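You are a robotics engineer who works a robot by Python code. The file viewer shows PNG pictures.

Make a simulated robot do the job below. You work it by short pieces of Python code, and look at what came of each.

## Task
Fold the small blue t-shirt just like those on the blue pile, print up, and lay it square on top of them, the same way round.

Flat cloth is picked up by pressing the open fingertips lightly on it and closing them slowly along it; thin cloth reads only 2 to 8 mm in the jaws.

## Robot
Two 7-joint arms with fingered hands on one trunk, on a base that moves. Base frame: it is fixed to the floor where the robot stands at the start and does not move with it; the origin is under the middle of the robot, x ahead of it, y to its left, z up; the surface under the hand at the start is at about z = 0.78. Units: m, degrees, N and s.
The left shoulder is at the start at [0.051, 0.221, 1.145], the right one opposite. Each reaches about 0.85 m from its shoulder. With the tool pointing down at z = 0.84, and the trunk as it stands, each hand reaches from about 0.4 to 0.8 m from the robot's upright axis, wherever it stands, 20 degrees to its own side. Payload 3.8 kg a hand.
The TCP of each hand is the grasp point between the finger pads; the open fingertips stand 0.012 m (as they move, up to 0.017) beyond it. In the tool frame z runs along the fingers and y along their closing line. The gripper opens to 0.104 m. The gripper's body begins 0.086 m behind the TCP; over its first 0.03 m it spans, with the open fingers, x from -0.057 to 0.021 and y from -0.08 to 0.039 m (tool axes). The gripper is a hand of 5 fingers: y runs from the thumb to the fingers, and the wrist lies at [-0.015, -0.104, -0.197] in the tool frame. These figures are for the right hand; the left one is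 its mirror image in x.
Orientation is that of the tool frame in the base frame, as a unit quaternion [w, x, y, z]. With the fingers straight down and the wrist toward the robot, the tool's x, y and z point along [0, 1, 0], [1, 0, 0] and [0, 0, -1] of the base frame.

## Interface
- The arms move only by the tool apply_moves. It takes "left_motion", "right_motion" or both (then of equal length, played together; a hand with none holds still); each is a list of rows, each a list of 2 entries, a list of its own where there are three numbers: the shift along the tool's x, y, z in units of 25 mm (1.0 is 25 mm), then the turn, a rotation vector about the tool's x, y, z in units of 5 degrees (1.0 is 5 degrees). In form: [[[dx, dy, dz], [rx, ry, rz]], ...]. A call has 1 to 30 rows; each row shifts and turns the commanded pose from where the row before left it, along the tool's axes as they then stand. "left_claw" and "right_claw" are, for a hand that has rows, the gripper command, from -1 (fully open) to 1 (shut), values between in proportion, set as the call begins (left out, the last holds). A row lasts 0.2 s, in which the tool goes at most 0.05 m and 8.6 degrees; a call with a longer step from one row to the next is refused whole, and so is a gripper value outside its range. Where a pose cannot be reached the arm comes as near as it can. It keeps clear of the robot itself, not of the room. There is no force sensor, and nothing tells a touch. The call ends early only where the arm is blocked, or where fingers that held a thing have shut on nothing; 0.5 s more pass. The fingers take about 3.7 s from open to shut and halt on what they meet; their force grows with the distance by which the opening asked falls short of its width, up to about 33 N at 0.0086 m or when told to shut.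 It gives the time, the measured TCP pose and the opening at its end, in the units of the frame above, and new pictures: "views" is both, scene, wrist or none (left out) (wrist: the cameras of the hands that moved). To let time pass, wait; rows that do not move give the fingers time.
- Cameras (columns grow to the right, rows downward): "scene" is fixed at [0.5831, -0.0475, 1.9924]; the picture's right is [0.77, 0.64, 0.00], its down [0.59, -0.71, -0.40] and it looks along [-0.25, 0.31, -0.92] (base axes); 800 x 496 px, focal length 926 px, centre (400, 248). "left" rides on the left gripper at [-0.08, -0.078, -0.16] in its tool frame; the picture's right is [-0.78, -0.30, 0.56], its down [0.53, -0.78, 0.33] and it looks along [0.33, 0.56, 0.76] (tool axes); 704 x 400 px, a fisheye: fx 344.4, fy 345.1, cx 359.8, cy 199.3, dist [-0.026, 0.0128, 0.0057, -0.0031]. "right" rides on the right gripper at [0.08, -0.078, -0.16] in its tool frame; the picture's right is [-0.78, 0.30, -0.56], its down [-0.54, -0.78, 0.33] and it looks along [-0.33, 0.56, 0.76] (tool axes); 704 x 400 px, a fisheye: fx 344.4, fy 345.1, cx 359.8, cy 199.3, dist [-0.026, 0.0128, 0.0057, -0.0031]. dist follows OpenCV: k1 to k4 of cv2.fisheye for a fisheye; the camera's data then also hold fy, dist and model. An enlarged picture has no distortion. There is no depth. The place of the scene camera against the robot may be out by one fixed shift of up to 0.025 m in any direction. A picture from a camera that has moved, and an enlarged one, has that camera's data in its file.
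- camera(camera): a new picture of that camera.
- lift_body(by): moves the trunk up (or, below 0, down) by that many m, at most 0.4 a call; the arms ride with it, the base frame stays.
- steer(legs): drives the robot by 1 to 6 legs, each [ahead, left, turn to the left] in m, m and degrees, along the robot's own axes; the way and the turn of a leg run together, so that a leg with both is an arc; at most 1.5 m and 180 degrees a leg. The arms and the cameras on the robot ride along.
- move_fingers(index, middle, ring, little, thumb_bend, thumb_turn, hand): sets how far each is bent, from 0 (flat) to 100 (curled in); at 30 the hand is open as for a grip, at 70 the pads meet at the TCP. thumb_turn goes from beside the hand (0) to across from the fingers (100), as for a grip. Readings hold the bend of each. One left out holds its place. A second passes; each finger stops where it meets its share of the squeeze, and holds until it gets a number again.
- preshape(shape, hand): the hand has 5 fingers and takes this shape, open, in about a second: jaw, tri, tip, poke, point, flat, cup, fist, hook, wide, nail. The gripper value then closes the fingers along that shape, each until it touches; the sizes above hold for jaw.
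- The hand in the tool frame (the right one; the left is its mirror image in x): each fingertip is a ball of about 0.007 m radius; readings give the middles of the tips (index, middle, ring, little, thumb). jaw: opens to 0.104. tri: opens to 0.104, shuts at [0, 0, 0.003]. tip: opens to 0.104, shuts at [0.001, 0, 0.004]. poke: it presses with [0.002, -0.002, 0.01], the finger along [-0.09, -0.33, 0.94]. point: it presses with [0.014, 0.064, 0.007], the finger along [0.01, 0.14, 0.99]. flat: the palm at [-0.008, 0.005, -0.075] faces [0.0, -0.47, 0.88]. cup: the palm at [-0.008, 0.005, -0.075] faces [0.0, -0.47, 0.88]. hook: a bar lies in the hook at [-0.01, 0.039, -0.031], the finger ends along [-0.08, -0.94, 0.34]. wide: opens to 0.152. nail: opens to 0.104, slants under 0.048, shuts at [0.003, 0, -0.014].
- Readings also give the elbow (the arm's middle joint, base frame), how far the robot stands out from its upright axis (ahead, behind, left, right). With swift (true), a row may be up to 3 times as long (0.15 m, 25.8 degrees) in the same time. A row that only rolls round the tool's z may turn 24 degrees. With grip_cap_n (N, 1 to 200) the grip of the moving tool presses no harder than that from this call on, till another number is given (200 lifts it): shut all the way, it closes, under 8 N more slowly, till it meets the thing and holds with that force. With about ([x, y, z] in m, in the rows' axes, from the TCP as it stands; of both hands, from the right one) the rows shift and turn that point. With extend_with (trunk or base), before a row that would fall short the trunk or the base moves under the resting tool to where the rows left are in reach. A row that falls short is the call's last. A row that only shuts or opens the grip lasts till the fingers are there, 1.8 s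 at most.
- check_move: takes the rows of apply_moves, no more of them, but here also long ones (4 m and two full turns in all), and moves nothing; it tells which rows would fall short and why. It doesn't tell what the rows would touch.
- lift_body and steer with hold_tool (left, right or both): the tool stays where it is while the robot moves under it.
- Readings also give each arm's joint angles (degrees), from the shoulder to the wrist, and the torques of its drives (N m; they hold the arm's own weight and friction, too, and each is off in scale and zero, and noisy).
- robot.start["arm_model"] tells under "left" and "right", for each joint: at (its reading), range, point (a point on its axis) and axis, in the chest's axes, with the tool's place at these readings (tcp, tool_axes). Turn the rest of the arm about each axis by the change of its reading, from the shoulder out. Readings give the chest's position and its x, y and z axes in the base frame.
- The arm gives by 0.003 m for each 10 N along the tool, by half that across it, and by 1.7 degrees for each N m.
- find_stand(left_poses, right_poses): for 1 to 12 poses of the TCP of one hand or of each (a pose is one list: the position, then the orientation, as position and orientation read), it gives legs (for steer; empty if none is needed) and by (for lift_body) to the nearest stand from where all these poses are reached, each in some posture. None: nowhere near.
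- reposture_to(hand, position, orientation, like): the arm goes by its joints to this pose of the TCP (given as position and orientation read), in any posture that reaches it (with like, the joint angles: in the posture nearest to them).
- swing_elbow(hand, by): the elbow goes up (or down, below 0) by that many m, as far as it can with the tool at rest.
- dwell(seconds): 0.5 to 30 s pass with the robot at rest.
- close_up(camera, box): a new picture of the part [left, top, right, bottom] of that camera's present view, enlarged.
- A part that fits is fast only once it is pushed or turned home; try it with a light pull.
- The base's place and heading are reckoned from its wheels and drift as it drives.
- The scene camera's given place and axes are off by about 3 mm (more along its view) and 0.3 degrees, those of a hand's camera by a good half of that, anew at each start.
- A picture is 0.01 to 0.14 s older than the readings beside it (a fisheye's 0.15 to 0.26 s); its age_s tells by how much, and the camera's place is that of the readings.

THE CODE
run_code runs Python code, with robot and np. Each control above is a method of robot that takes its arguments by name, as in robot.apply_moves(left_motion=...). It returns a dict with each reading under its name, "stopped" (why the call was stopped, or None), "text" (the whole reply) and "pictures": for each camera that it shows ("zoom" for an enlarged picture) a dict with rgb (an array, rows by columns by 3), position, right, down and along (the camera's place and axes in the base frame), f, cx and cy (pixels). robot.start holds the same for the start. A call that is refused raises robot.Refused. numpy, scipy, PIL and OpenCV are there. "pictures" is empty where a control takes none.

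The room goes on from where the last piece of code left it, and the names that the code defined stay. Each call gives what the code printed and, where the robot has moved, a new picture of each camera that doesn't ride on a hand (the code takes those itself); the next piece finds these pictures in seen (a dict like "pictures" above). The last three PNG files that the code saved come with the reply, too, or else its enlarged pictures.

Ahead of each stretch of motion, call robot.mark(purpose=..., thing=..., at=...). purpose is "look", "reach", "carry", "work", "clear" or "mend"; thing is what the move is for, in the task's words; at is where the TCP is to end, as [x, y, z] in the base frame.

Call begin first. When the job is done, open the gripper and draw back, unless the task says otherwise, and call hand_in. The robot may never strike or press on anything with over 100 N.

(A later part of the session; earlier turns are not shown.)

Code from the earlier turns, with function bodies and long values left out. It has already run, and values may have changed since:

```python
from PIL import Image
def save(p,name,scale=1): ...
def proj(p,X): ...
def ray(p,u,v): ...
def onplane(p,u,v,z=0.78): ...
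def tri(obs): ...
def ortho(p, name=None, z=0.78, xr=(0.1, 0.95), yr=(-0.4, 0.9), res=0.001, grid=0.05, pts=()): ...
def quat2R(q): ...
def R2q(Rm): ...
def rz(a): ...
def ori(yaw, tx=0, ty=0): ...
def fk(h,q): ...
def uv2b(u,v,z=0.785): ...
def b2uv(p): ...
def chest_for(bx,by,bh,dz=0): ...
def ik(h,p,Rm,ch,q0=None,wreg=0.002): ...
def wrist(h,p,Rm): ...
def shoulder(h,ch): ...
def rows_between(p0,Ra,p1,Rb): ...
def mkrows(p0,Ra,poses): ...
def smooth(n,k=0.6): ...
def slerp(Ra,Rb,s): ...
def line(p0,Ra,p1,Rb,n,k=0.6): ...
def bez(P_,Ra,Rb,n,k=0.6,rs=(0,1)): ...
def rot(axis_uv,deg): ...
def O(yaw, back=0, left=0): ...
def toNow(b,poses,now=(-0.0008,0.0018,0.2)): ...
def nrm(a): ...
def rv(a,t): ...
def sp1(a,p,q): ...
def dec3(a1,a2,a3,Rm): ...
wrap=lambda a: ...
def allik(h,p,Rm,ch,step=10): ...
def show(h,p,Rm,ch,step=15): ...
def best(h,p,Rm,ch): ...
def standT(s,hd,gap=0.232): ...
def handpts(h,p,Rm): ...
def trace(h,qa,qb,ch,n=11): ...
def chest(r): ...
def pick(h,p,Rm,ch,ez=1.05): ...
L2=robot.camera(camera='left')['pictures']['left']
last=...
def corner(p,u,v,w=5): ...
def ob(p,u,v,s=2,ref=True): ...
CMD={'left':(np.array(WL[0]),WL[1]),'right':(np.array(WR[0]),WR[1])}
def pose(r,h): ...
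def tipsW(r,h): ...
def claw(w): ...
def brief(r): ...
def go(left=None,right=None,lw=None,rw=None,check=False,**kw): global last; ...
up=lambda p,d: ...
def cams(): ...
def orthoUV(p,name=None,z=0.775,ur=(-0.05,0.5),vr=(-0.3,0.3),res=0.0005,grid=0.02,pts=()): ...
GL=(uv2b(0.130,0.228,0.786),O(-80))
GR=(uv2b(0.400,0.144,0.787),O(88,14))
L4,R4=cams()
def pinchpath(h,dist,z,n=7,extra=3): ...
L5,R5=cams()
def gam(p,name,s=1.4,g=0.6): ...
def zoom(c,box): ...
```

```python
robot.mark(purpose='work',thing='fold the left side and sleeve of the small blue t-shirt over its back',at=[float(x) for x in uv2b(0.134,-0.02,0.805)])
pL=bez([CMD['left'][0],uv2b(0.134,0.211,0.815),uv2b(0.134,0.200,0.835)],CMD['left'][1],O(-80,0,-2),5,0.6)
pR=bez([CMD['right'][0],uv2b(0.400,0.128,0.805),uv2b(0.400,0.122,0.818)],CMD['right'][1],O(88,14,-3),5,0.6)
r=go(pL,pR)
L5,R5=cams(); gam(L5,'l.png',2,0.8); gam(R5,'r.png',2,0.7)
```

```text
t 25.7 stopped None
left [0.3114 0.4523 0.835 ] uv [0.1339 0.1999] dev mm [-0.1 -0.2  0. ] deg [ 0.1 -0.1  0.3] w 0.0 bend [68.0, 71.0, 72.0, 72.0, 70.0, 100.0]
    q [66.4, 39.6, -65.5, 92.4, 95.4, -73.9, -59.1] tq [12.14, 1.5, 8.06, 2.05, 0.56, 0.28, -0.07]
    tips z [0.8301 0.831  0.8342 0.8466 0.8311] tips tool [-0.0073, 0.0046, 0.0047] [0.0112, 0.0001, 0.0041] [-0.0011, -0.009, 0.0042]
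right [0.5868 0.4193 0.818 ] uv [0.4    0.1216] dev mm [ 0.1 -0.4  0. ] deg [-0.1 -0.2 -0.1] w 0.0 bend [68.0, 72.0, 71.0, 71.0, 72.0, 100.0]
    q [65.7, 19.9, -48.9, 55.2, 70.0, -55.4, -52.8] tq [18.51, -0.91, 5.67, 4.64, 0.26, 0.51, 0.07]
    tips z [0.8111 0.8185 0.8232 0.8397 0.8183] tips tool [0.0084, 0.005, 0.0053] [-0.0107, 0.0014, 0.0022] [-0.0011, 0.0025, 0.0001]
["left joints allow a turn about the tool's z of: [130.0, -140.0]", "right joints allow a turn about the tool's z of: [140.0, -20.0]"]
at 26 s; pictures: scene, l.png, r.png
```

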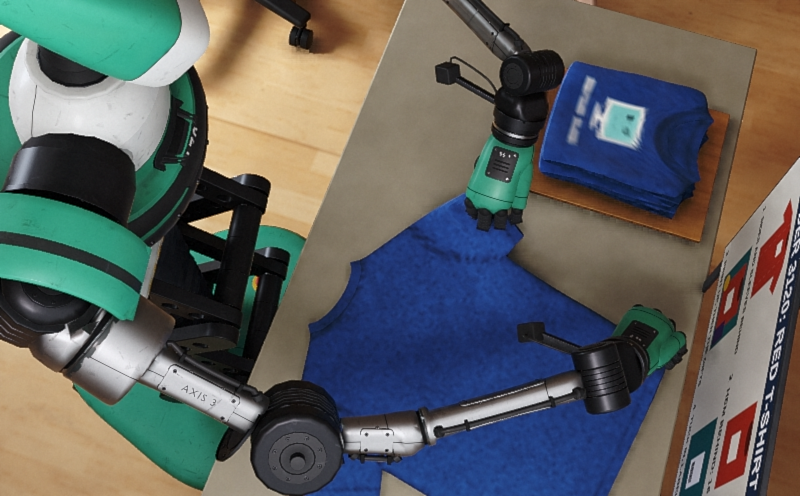

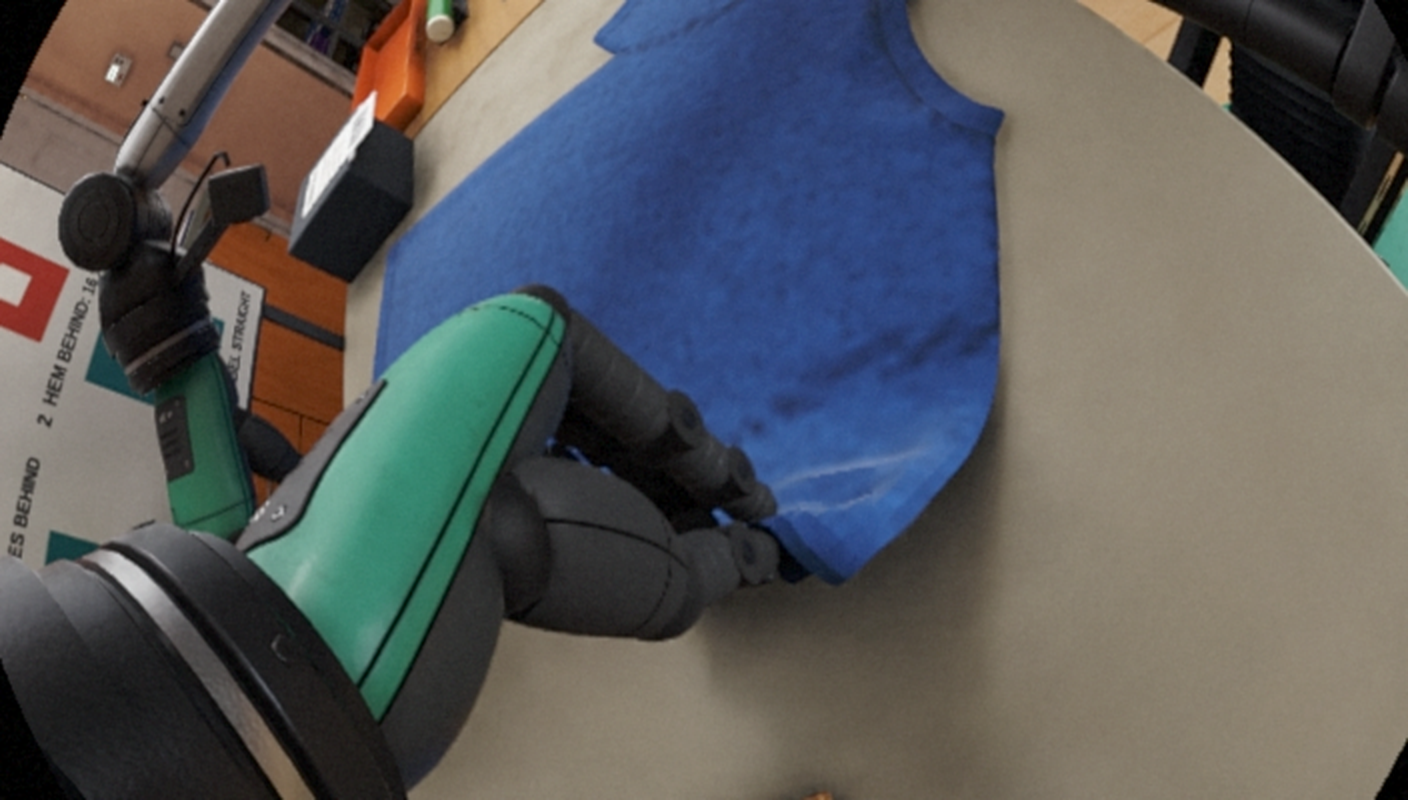

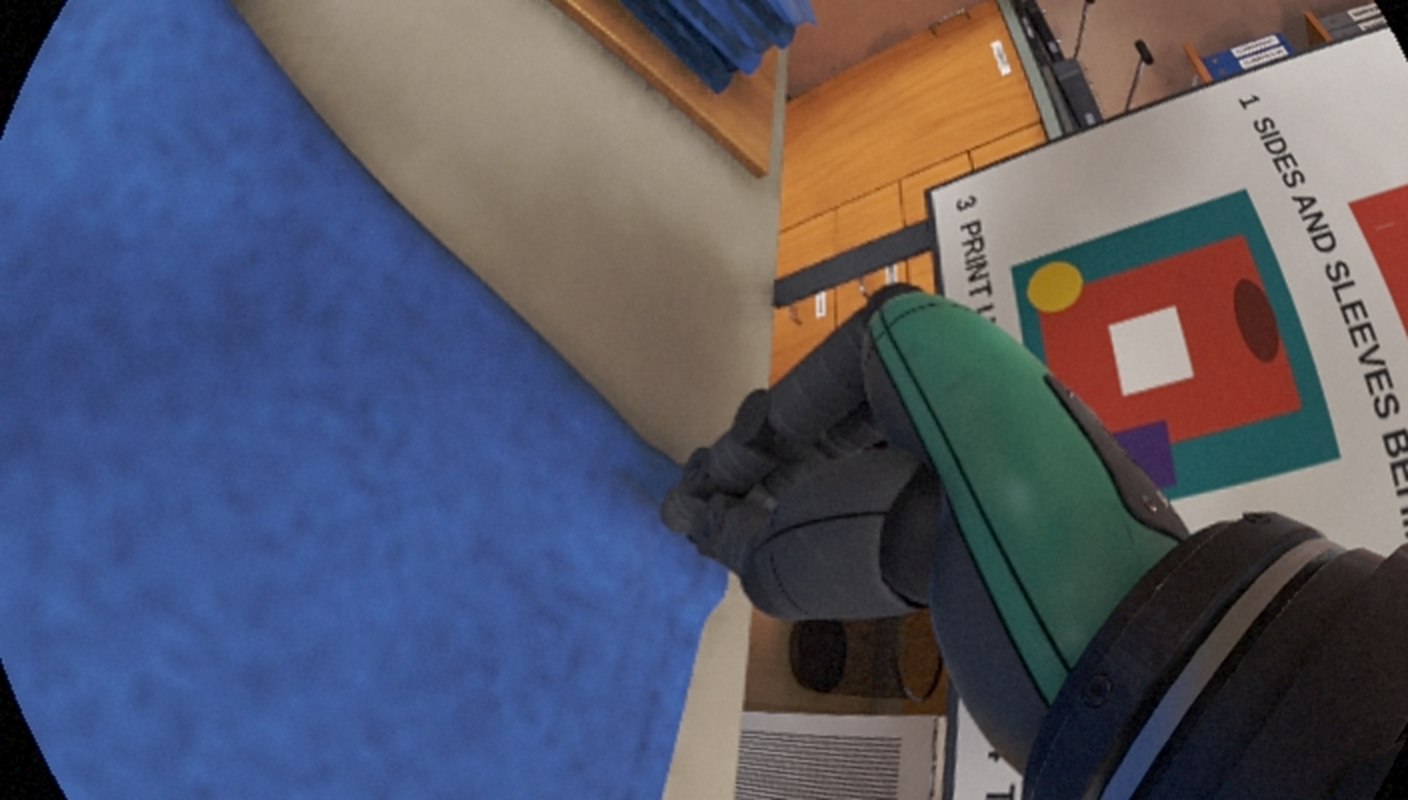

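```python
gam(zoom('right',[270,190,430,350]),'r.png'); gam(zoom('scene',[560,280,720,420]),'s.png')
orthoUV(R5,'o.png',z=0.78,ur=(0.25,0.49),vr=(0.03,0.24),res=0.0003,pts=tipsW(last,'right'));
```

```text
at 26 s; pictures: r.png, s.png, o.png
```

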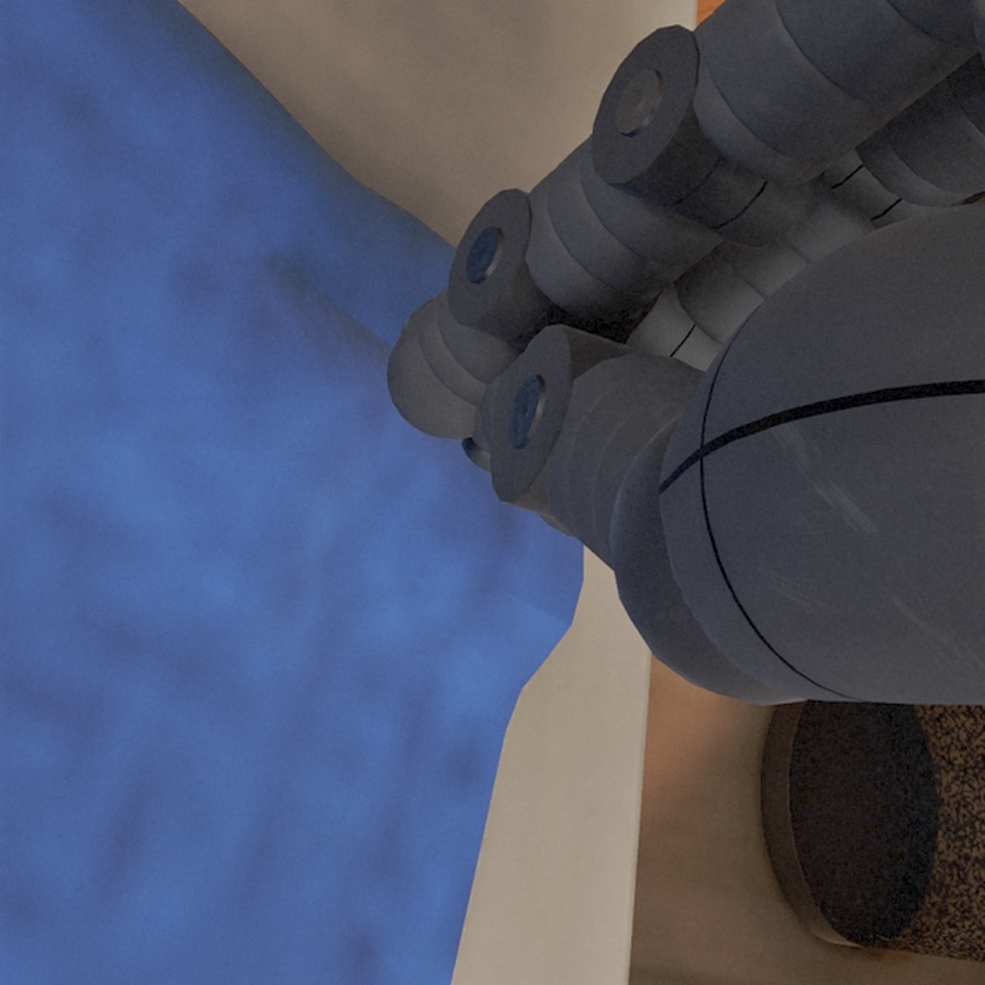

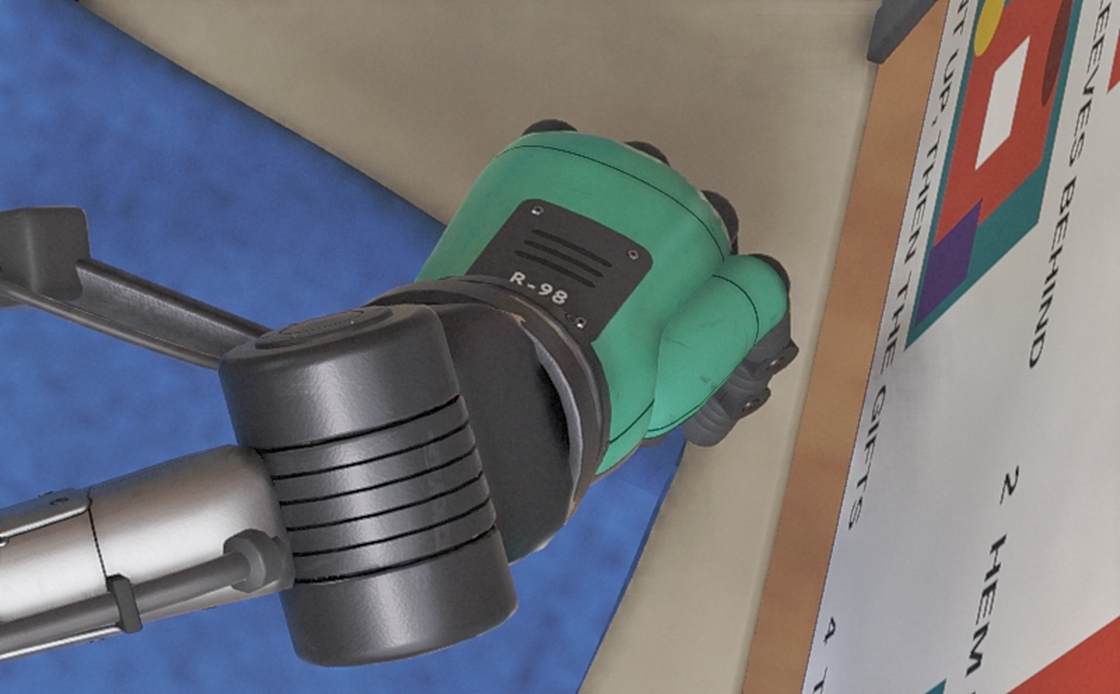

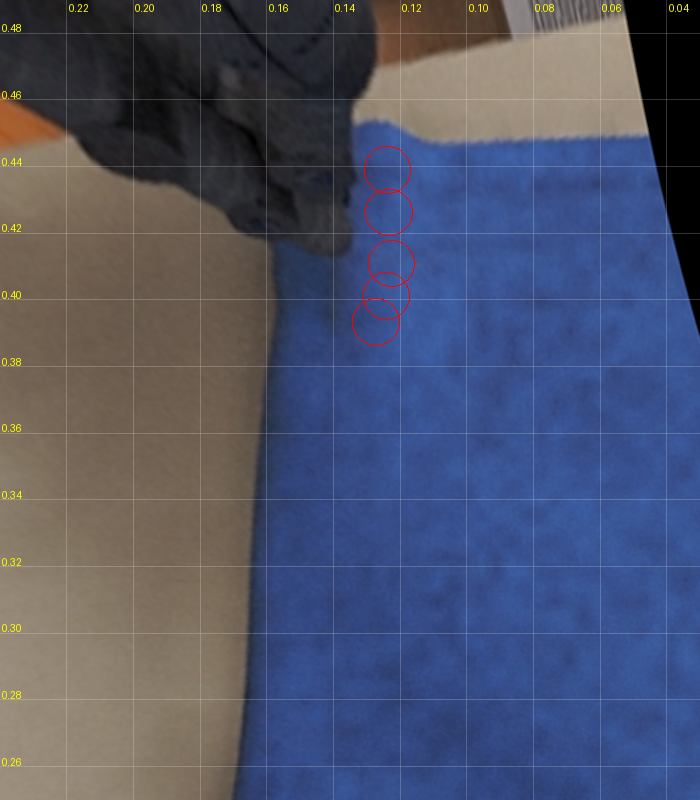

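```python
GR=(uv2b(0.392,0.127,0.788),O(84,4,-2.5))
robot.mark(purpose='mend',thing='left hem corner of the small blue t-shirt',at=[float(x) for x in GR[0]])
pR=line(*CMD['right'],up(GR[0],0.018),GR[1],7,0.3); pR+=line(*pR[-1],*GR,3,0.6)
go(right=pR,check=True)
r=go(right=pR,rw=0.042)
R6=robot.camera(camera='right')['pictures']['right']; gam(zoom('right',[270,190,430,350]),'r.png')
orthoUV(R6,'o.png',z=0.78,ur=(0.25,0.49),vr=(0.03,0.24),res=0.0003,pts=tipsW(last,'right'));
```

```text
every row is in reach
t 28.2 stopped None
left [0.311  0.4522 0.8351] uv [0.1335 0.1998] dev mm [-0.5 -0.3  0.1] deg [-0.  -0.2  0.3] w 0.0 bend [68.0, 71.0, 72.0, 72.0, 70.0, 100.0]
    q [66.3, 39.6, -65.5, 92.3, 95.4, -73.8, -59.3] tq [11.25, 0.57, 7.82, 1.83, 0.46, 0.36, -0.13]
    tips z [0.8302 0.8311 0.8344 0.8468 0.8312] tips tool [-0.0073, 0.0046, 0.0047] [0.0112, 0.0001, 0.0041] [-0.0011, -0.009, 0.0042]
right [0.5778 0.4236 0.792 ] uv [0.3919 0.1274] dev mm [-0.2  0.3  4. ] deg [-0.  -0.3  0.1] w 0.0415 bend [54.0, 53.0, 54.0, 54.0, 54.0, 100.0]
    q [68.4, 13.0, -46.8, 40.0, 74.4, -58.3, -55.3] tq [14.43, -0.79, 2.2, 3.0, -0.07, 0.03, 0.08]
    tips z [0.7889 0.7898 0.7941 0.8083 0.7874] tips tool [0.0065, 0.0282, 0.0041] [-0.0113, 0.0275, 0.0044] [-0.0003, -0.0294, 0.0032]
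["right joints allow a turn about the tool's z of: [120.0, -10.0]"]
at 28 s; pictures: scene, r.png, o.png
```

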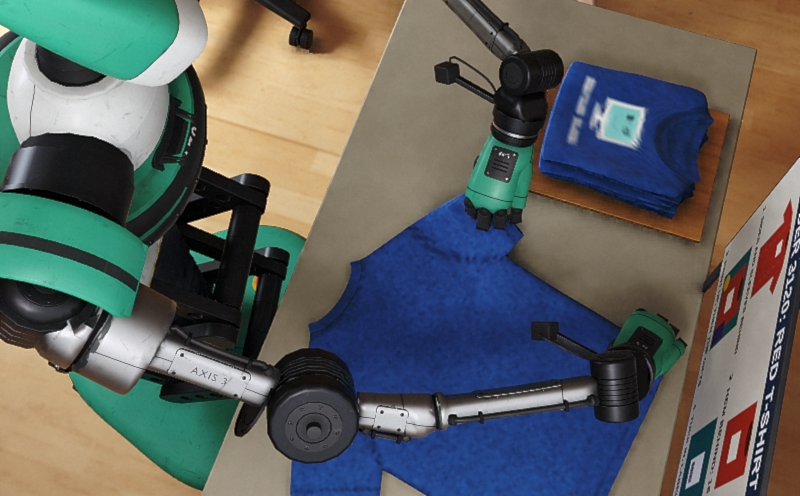

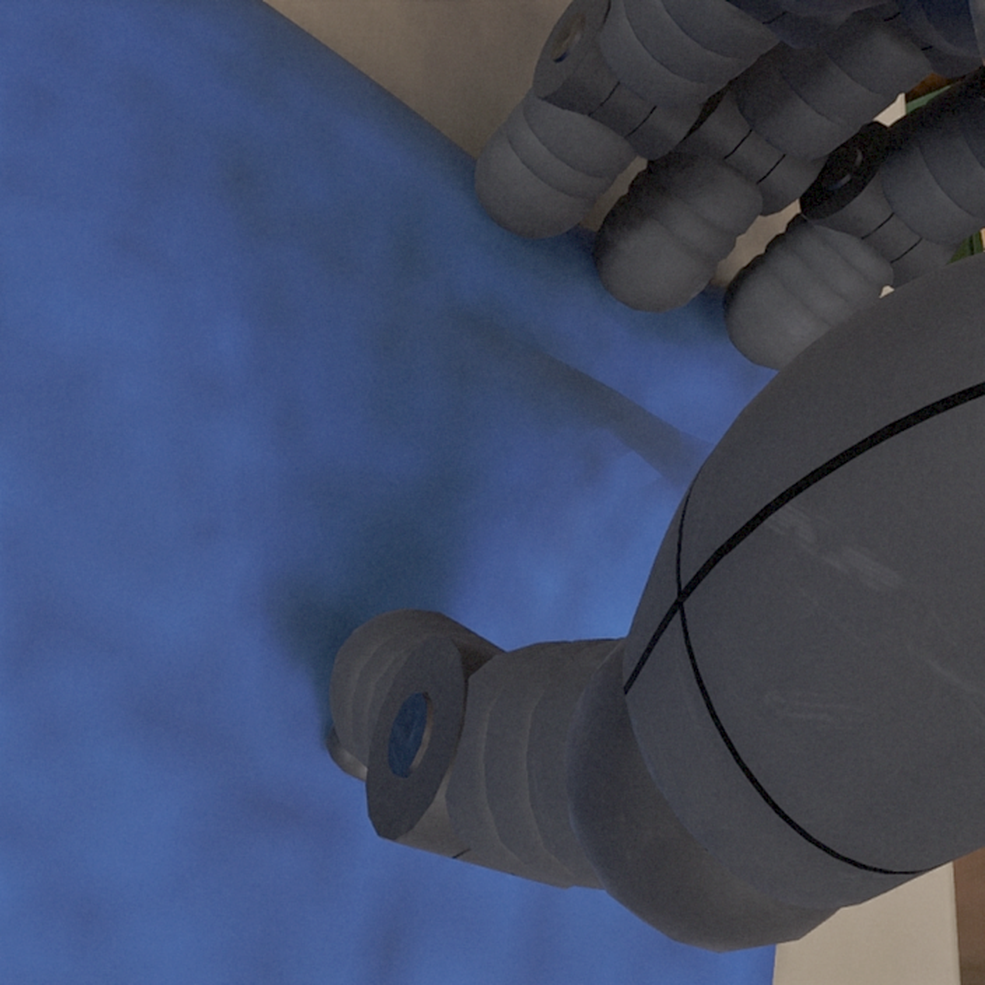

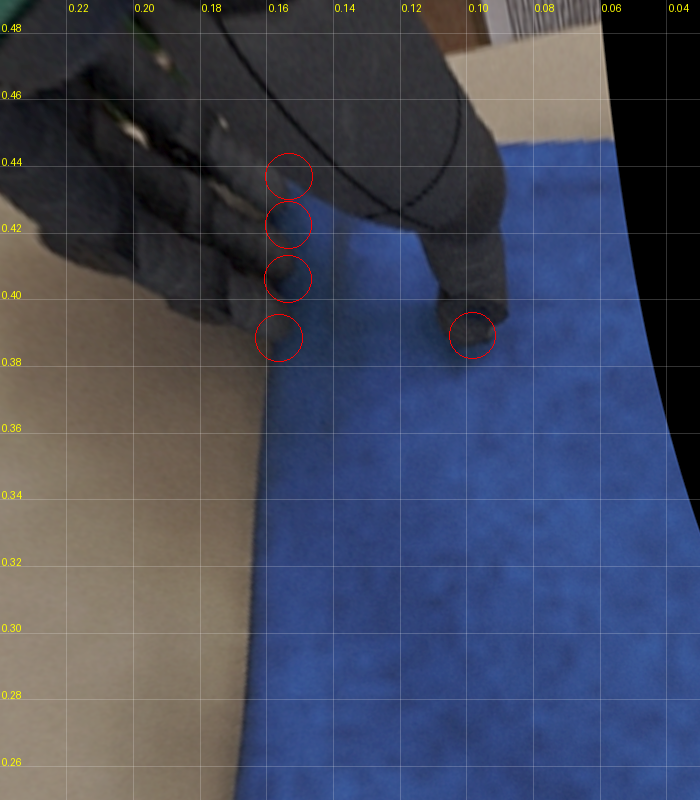

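```python
p0,Ra=CMD['right']
pR=line(p0,Ra,uv2b(0.392,0.122,0.788),O(84,4,-1),7,0); pR+=[pR[-1]]*3
r=go(right=pR,rw=0)
gam(zoom('right',[270,190,430,350]),'r.png')
```

```text
t 30.4 stopped None
left [0.3114 0.4523 0.835 ] uv [0.1339 0.1999] dev mm [-0.1 -0.2  0. ] deg [-0.  -0.2  0.3] w 0.0 bend [68.0, 71.0, 72.0, 72.0, 70.0, 100.0]
    q [66.4, 39.6, -65.5, 92.3, 95.4, -73.8, -59.2] tq [11.93, 1.17, 7.83, 2.12, 0.48, 0.35, -0.12]
    tips z [0.8301 0.831  0.8343 0.8467 0.8311] tips tool [-0.0073, 0.0046, 0.0047] [0.0112, 0.0001, 0.0041] [-0.0011, -0.009, 0.0042]
right [0.5798 0.4188 0.7907] uv [0.393  0.1223] dev mm [1.  0.5 2.7] deg [-0.  -0.2 -0.1] w 0.0 bend [70.0, 71.0, 72.0, 72.0, 70.0, 100.0]
    q [68.7, 13.3, -47.4, 40.1, 73.4, -59.2, -54.3] tq [14.99, -0.12, 2.46, 3.92, 0.09, 0.26, -0.01]
    tips z [0.7867 0.7861 0.7928 0.8058 0.7875] tips tool [0.0053, 0.0027, 0.0037] [-0.0108, 0.0031, 0.0055] [0.0, -0.0101, 0.003]
["right joints allow a turn about the tool's z of: [120.0, -10.0]"]
at 31 s; pictures: scene, r.png
```

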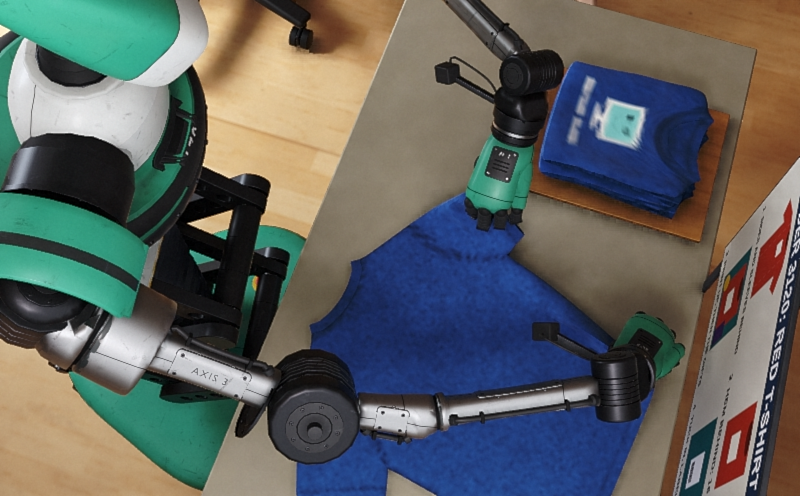

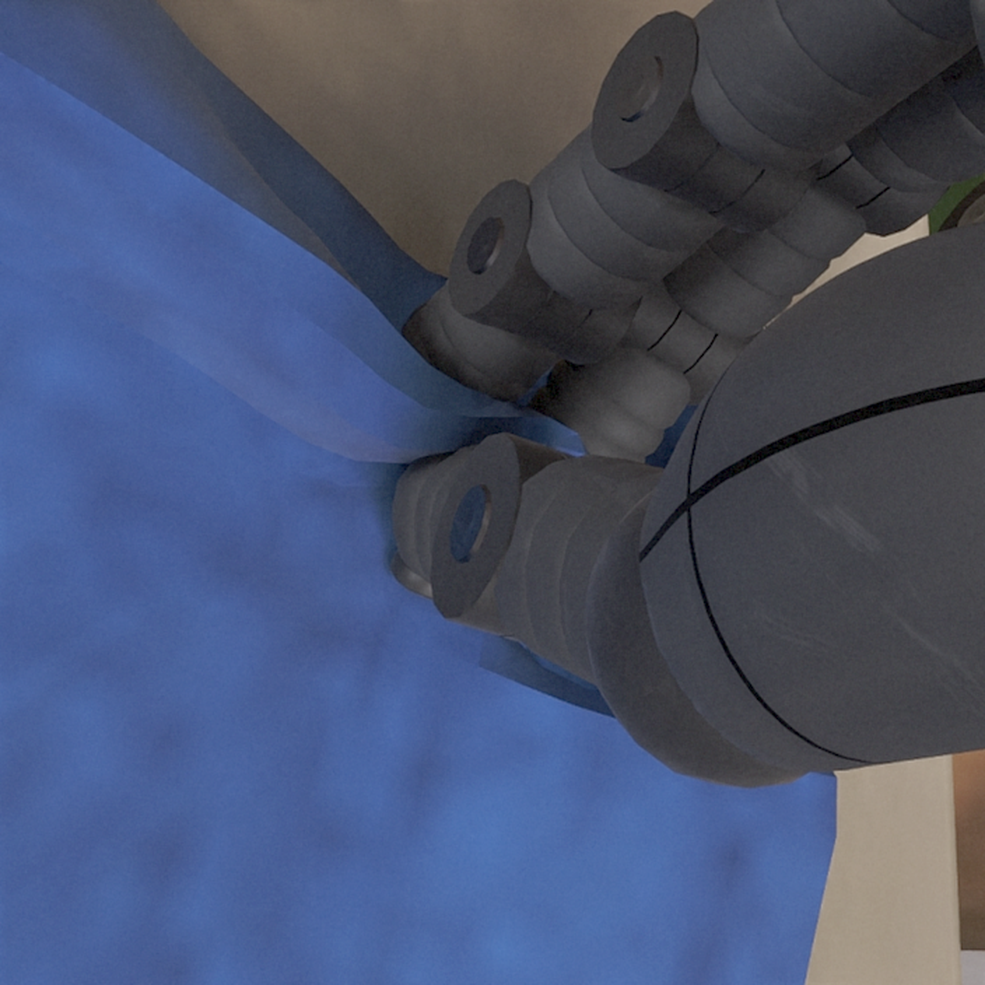

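```python
S7=robot.camera(camera='scene')['pictures']['scene']; L7,R7=cams()
orthoUV(S7,'s.png',z=0.78,res=0.0006); orthoUV(L7,'l.png',z=0.78,res=0.0006);orthoUV(L2,'l2.png',z=0.78,res=0.0006);
```

```text
at 31 s; pictures: s.png, l.png, l2.png
```

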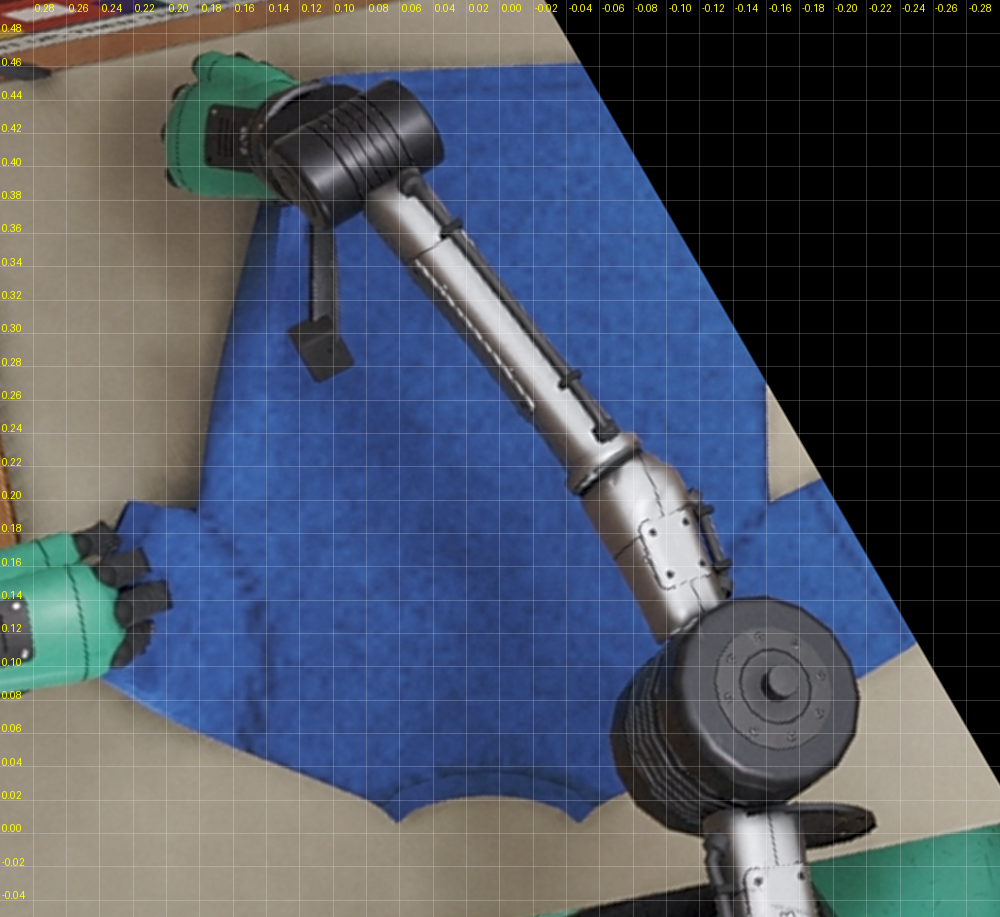

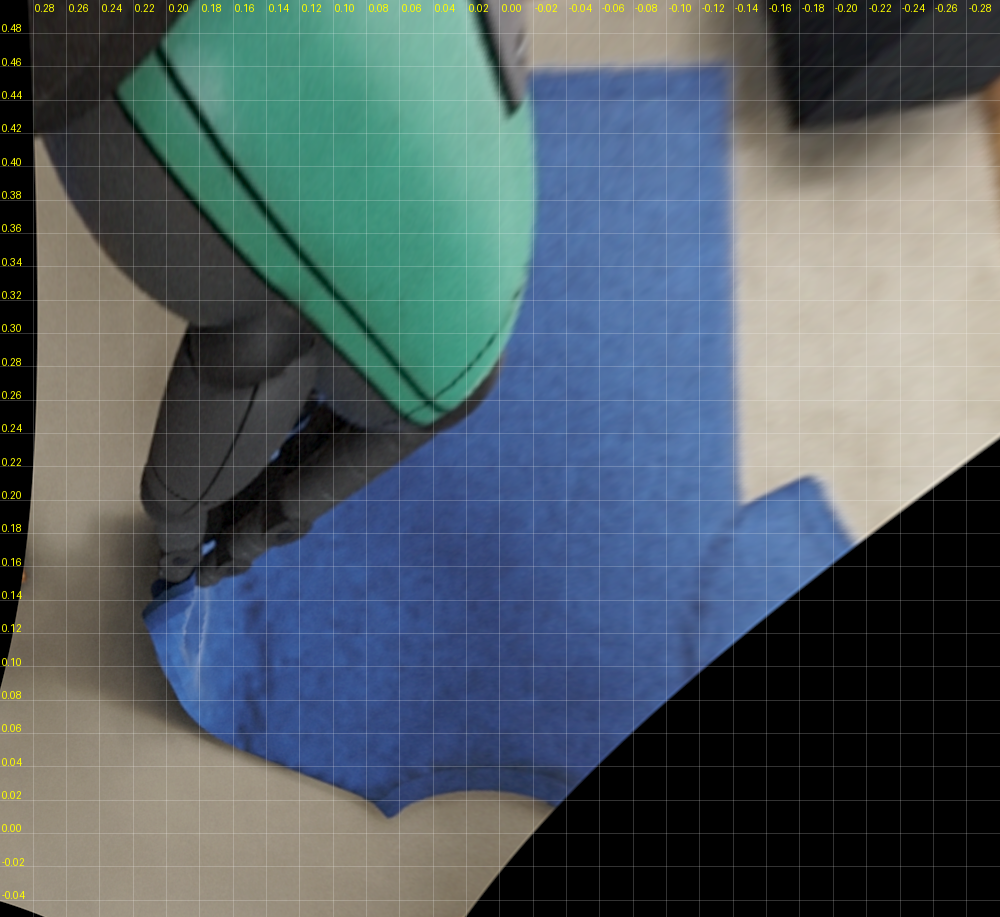

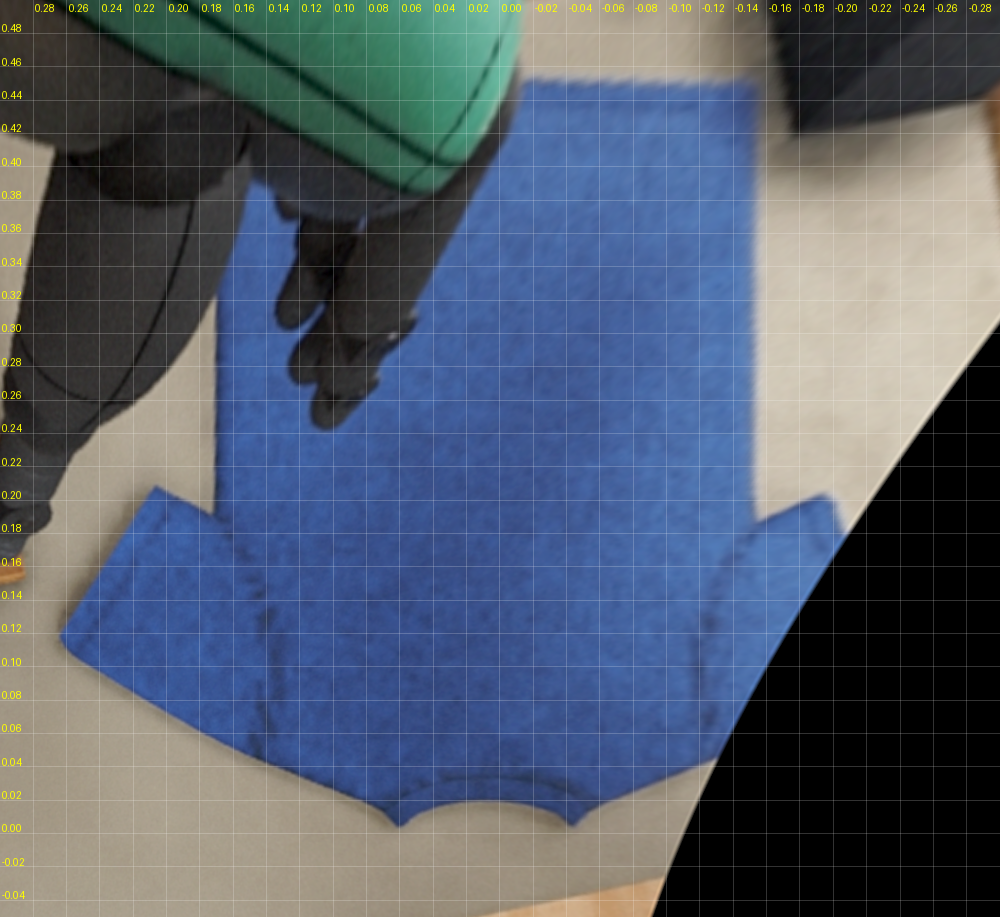

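```python
EL=(uv2b(0.136,-0.016,0.808),O(-82,0,-25)); ER=(uv2b(0.393,0.062,0.806),O(88,9,-35))
n=15
pL=bez([CMD['left'][0],uv2b(0.134,0.165,0.905),uv2b(0.136,0.01,0.895),EL[0]],CMD['left'][1],EL[1],n,0.7)
pR=bez([CMD['right'][0],uv2b(0.393,0.122,0.825),uv2b(0.393,0.085,0.828),ER[0]],CMD['right'][1],ER[1],n,0.5)
go(pL,pR,check=True)
print([(b2uv(p)[1].round(3),p[2].round(3)) for p,_ in pL]);print([(b2uv(p)[1].round(3),p[2].round(3)) for p,_ in pR])
```

```text
every row is in reach
[(np.float64(0.196), np.float64(0.841)), (np.float64(0.19), np.float64(0.85)), (np.float64(0.179), np.float64(0.86)), (np.float64(0.163), np.float64(0.869)), (np.float64(0.143), np.float64(0.876)), (np.float64(0.121), np.float64(0.88)), (np.float64(0.097), np.float64(0.881)), (np.float64(0.073), np.float64(0.878)), (np.float64(0.05), np.float64(0.872)), (np.float64(0.029), np.float64(0.862)), (np.float64(0.012), np.float64(0.85)), (np.float64(-0.001), np.float64(0.837)), (np.float64(-0.009), np.float64(0.825)), (np.float64(-0.014), np.float64(0.815)), (np.float64(-0.016), np.float64(0.808))]
[(np.float64(0.122), np.float64(0.791)), (np.float64(0.121), np.float64(0.795)), (np.float64(0.12), np.float64(0.8)), (np.float64(0.118), np.float64(0.806)), (np.float64(0.115), np.float64(0.811)), (np.float64(0.11), np.float64(0.815)), (np.float64(0.103), np.float64(0.818)), (np.float64(0.096), np.float64(0.82)), (np.float64(0.089), np.float64(0.82)), (np.float64(0.083), np.float64(0.818)), (np.float64(0.077), np.float64(0.816)), (np.float64(0.072), np.float64(0.813)), (np.float64(0.068), np.float64(0.811)), (np.float64(0.064), np.float64(0.808)), (np.float64(0.062), np.float64(0.806))]
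at 31 s; pictures: scene
```

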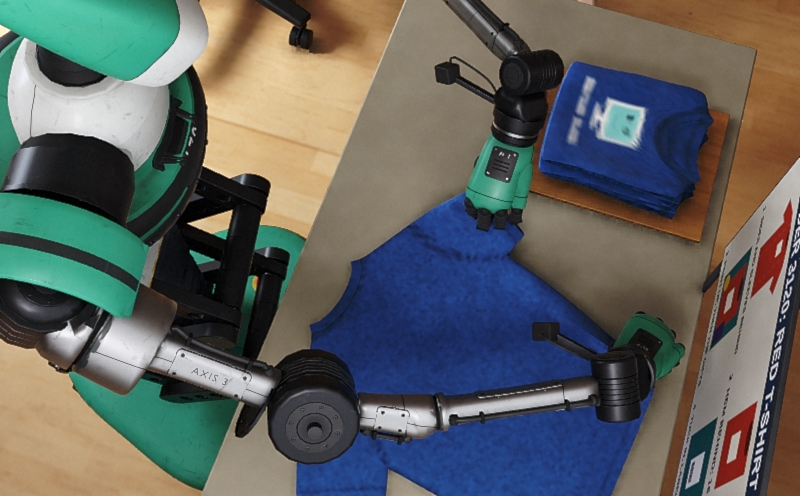

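```python
robot.mark(purpose='work',thing='fold the left side and sleeve of the small blue t-shirt over its back',at=[float(x) for x in EL[0]])
r=go(pL[:12],pR[:12])
S8=robot.camera(camera='scene')['pictures']['scene']; L8,R8=cams()
orthoUV(S8,'s.png',z=0.783,res=0.0006); gam(L8,'l.png',2,0.8); gam(R8,'r.png',2,0.7)
```

```text
t 33.5 stopped None
left [0.3464 0.2556 0.837 ] uv [1.358e-01 1.000e-04] dev mm [-0.2  0.6 -0.2] deg [-0.2 -0.   0.2] w 0.0 bend [68.0, 71.0, 72.0, 72.0, 70.0, 100.0]
    q [78.0, 7.4, -83.1, 90.1, 73.4, -78.8, -24.6] tq [11.02, -1.9, 7.97, 1.84, -0.09, 0.43, -0.09]
    tips z [0.8306 0.8343 0.8377 0.8494 0.8364] tips tool [-0.0073, 0.0046, 0.0047] [0.0107, 0.0017, 0.0028] [-0.0011, -0.009, 0.0042]
right [0.5883 0.369  0.8126] uv [0.3932 0.0718] dev mm [ 0.2 -0.  -0.8] deg [-0.3 -0.  -0. ] w 0.0 bend [68.0, 71.0, 72.0, 72.0, 71.0, 100.0]
    q [48.9, 26.1, -28.7, 57.9, 99.3, -53.8, -79.6] tq [16.81, 1.71, 4.65, 5.5, 0.7, 0.18, 0.18]
    tips z [0.8099 0.8094 0.8152 0.8285 0.806 ] tips tool [0.0061, 0.0038, 0.0046] [-0.0119, 0.0002, 0.0053] [0.0004, -0.0079, 0.003]
["left joints allow a turn about the tool's z of: [70.0, -140.0]", "right joints allow a turn about the tool's z of: [30.0, -30.0]"]
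at 34 s; pictures: scene, s.png, l.png, r.png
```

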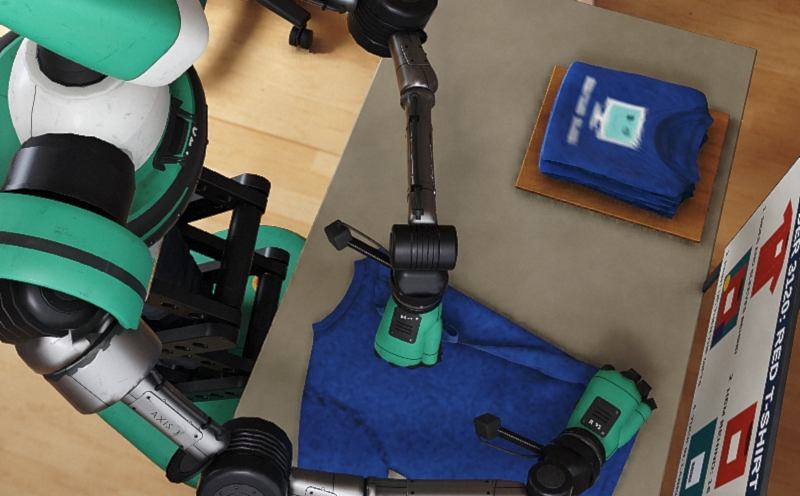

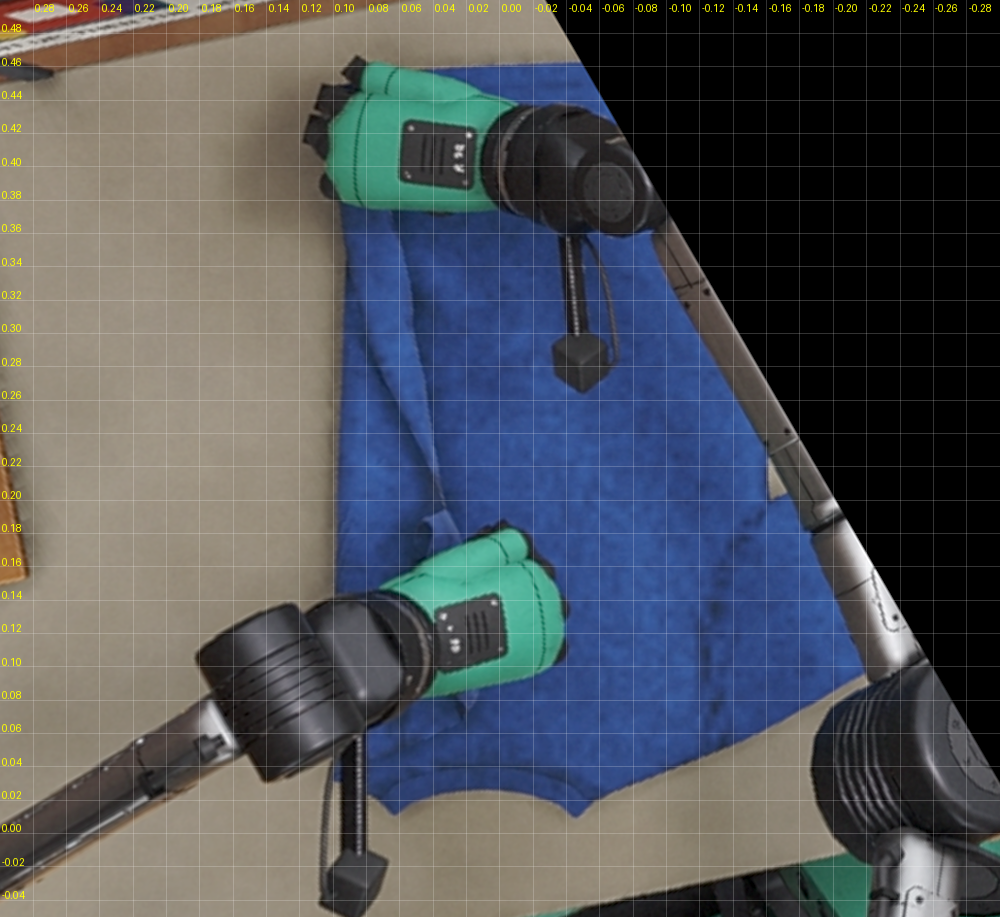

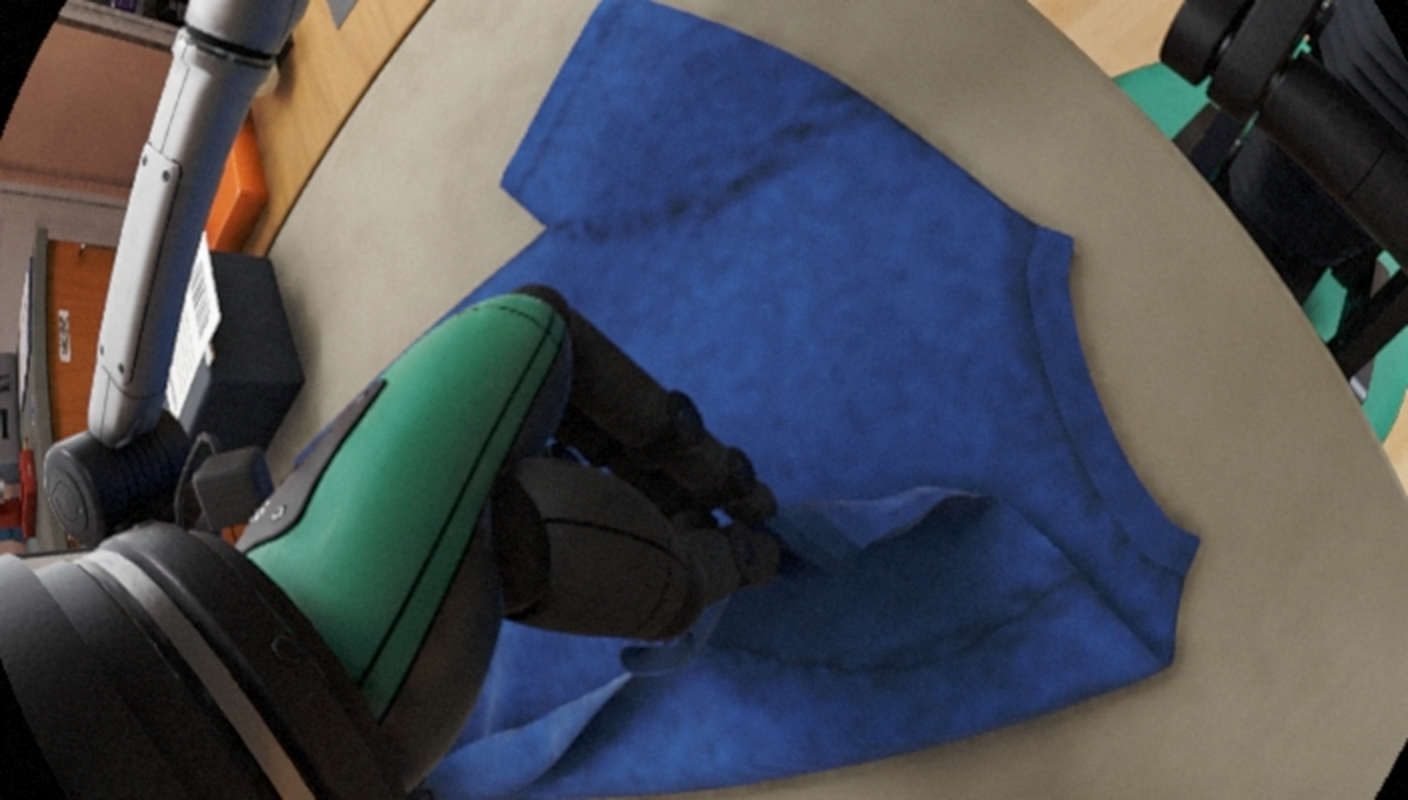

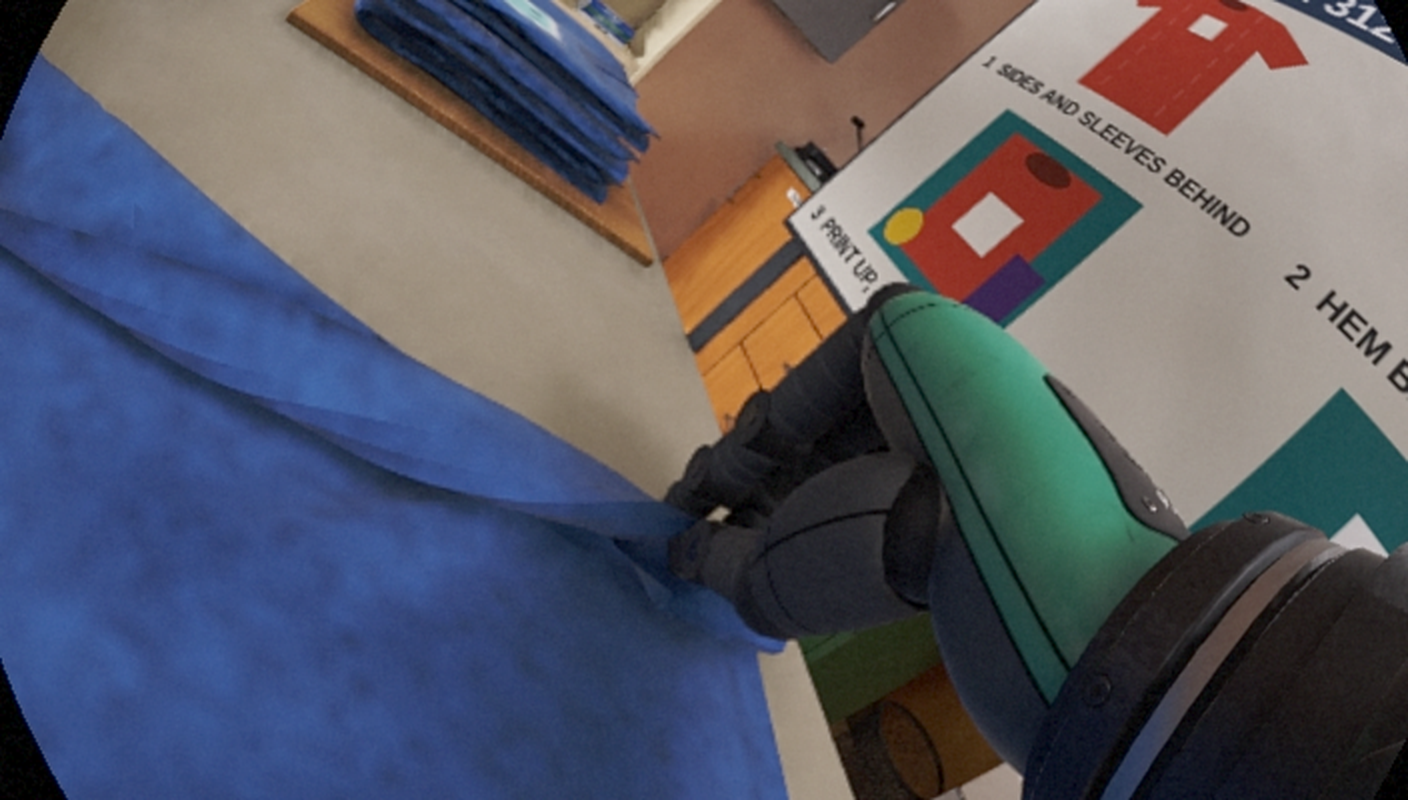

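```python
gam(zoom('scene',[340,240,660,440]),'s.png',1.8,0.6); gam(zoom('left',[200,200,600,400]),'l.png',1.6,0.6); gam(zoom('right',[100,130,430,380]),'r.png',1.6,0.6)
```

```text
at 34 s; pictures: s.png, l.png, r.png
```

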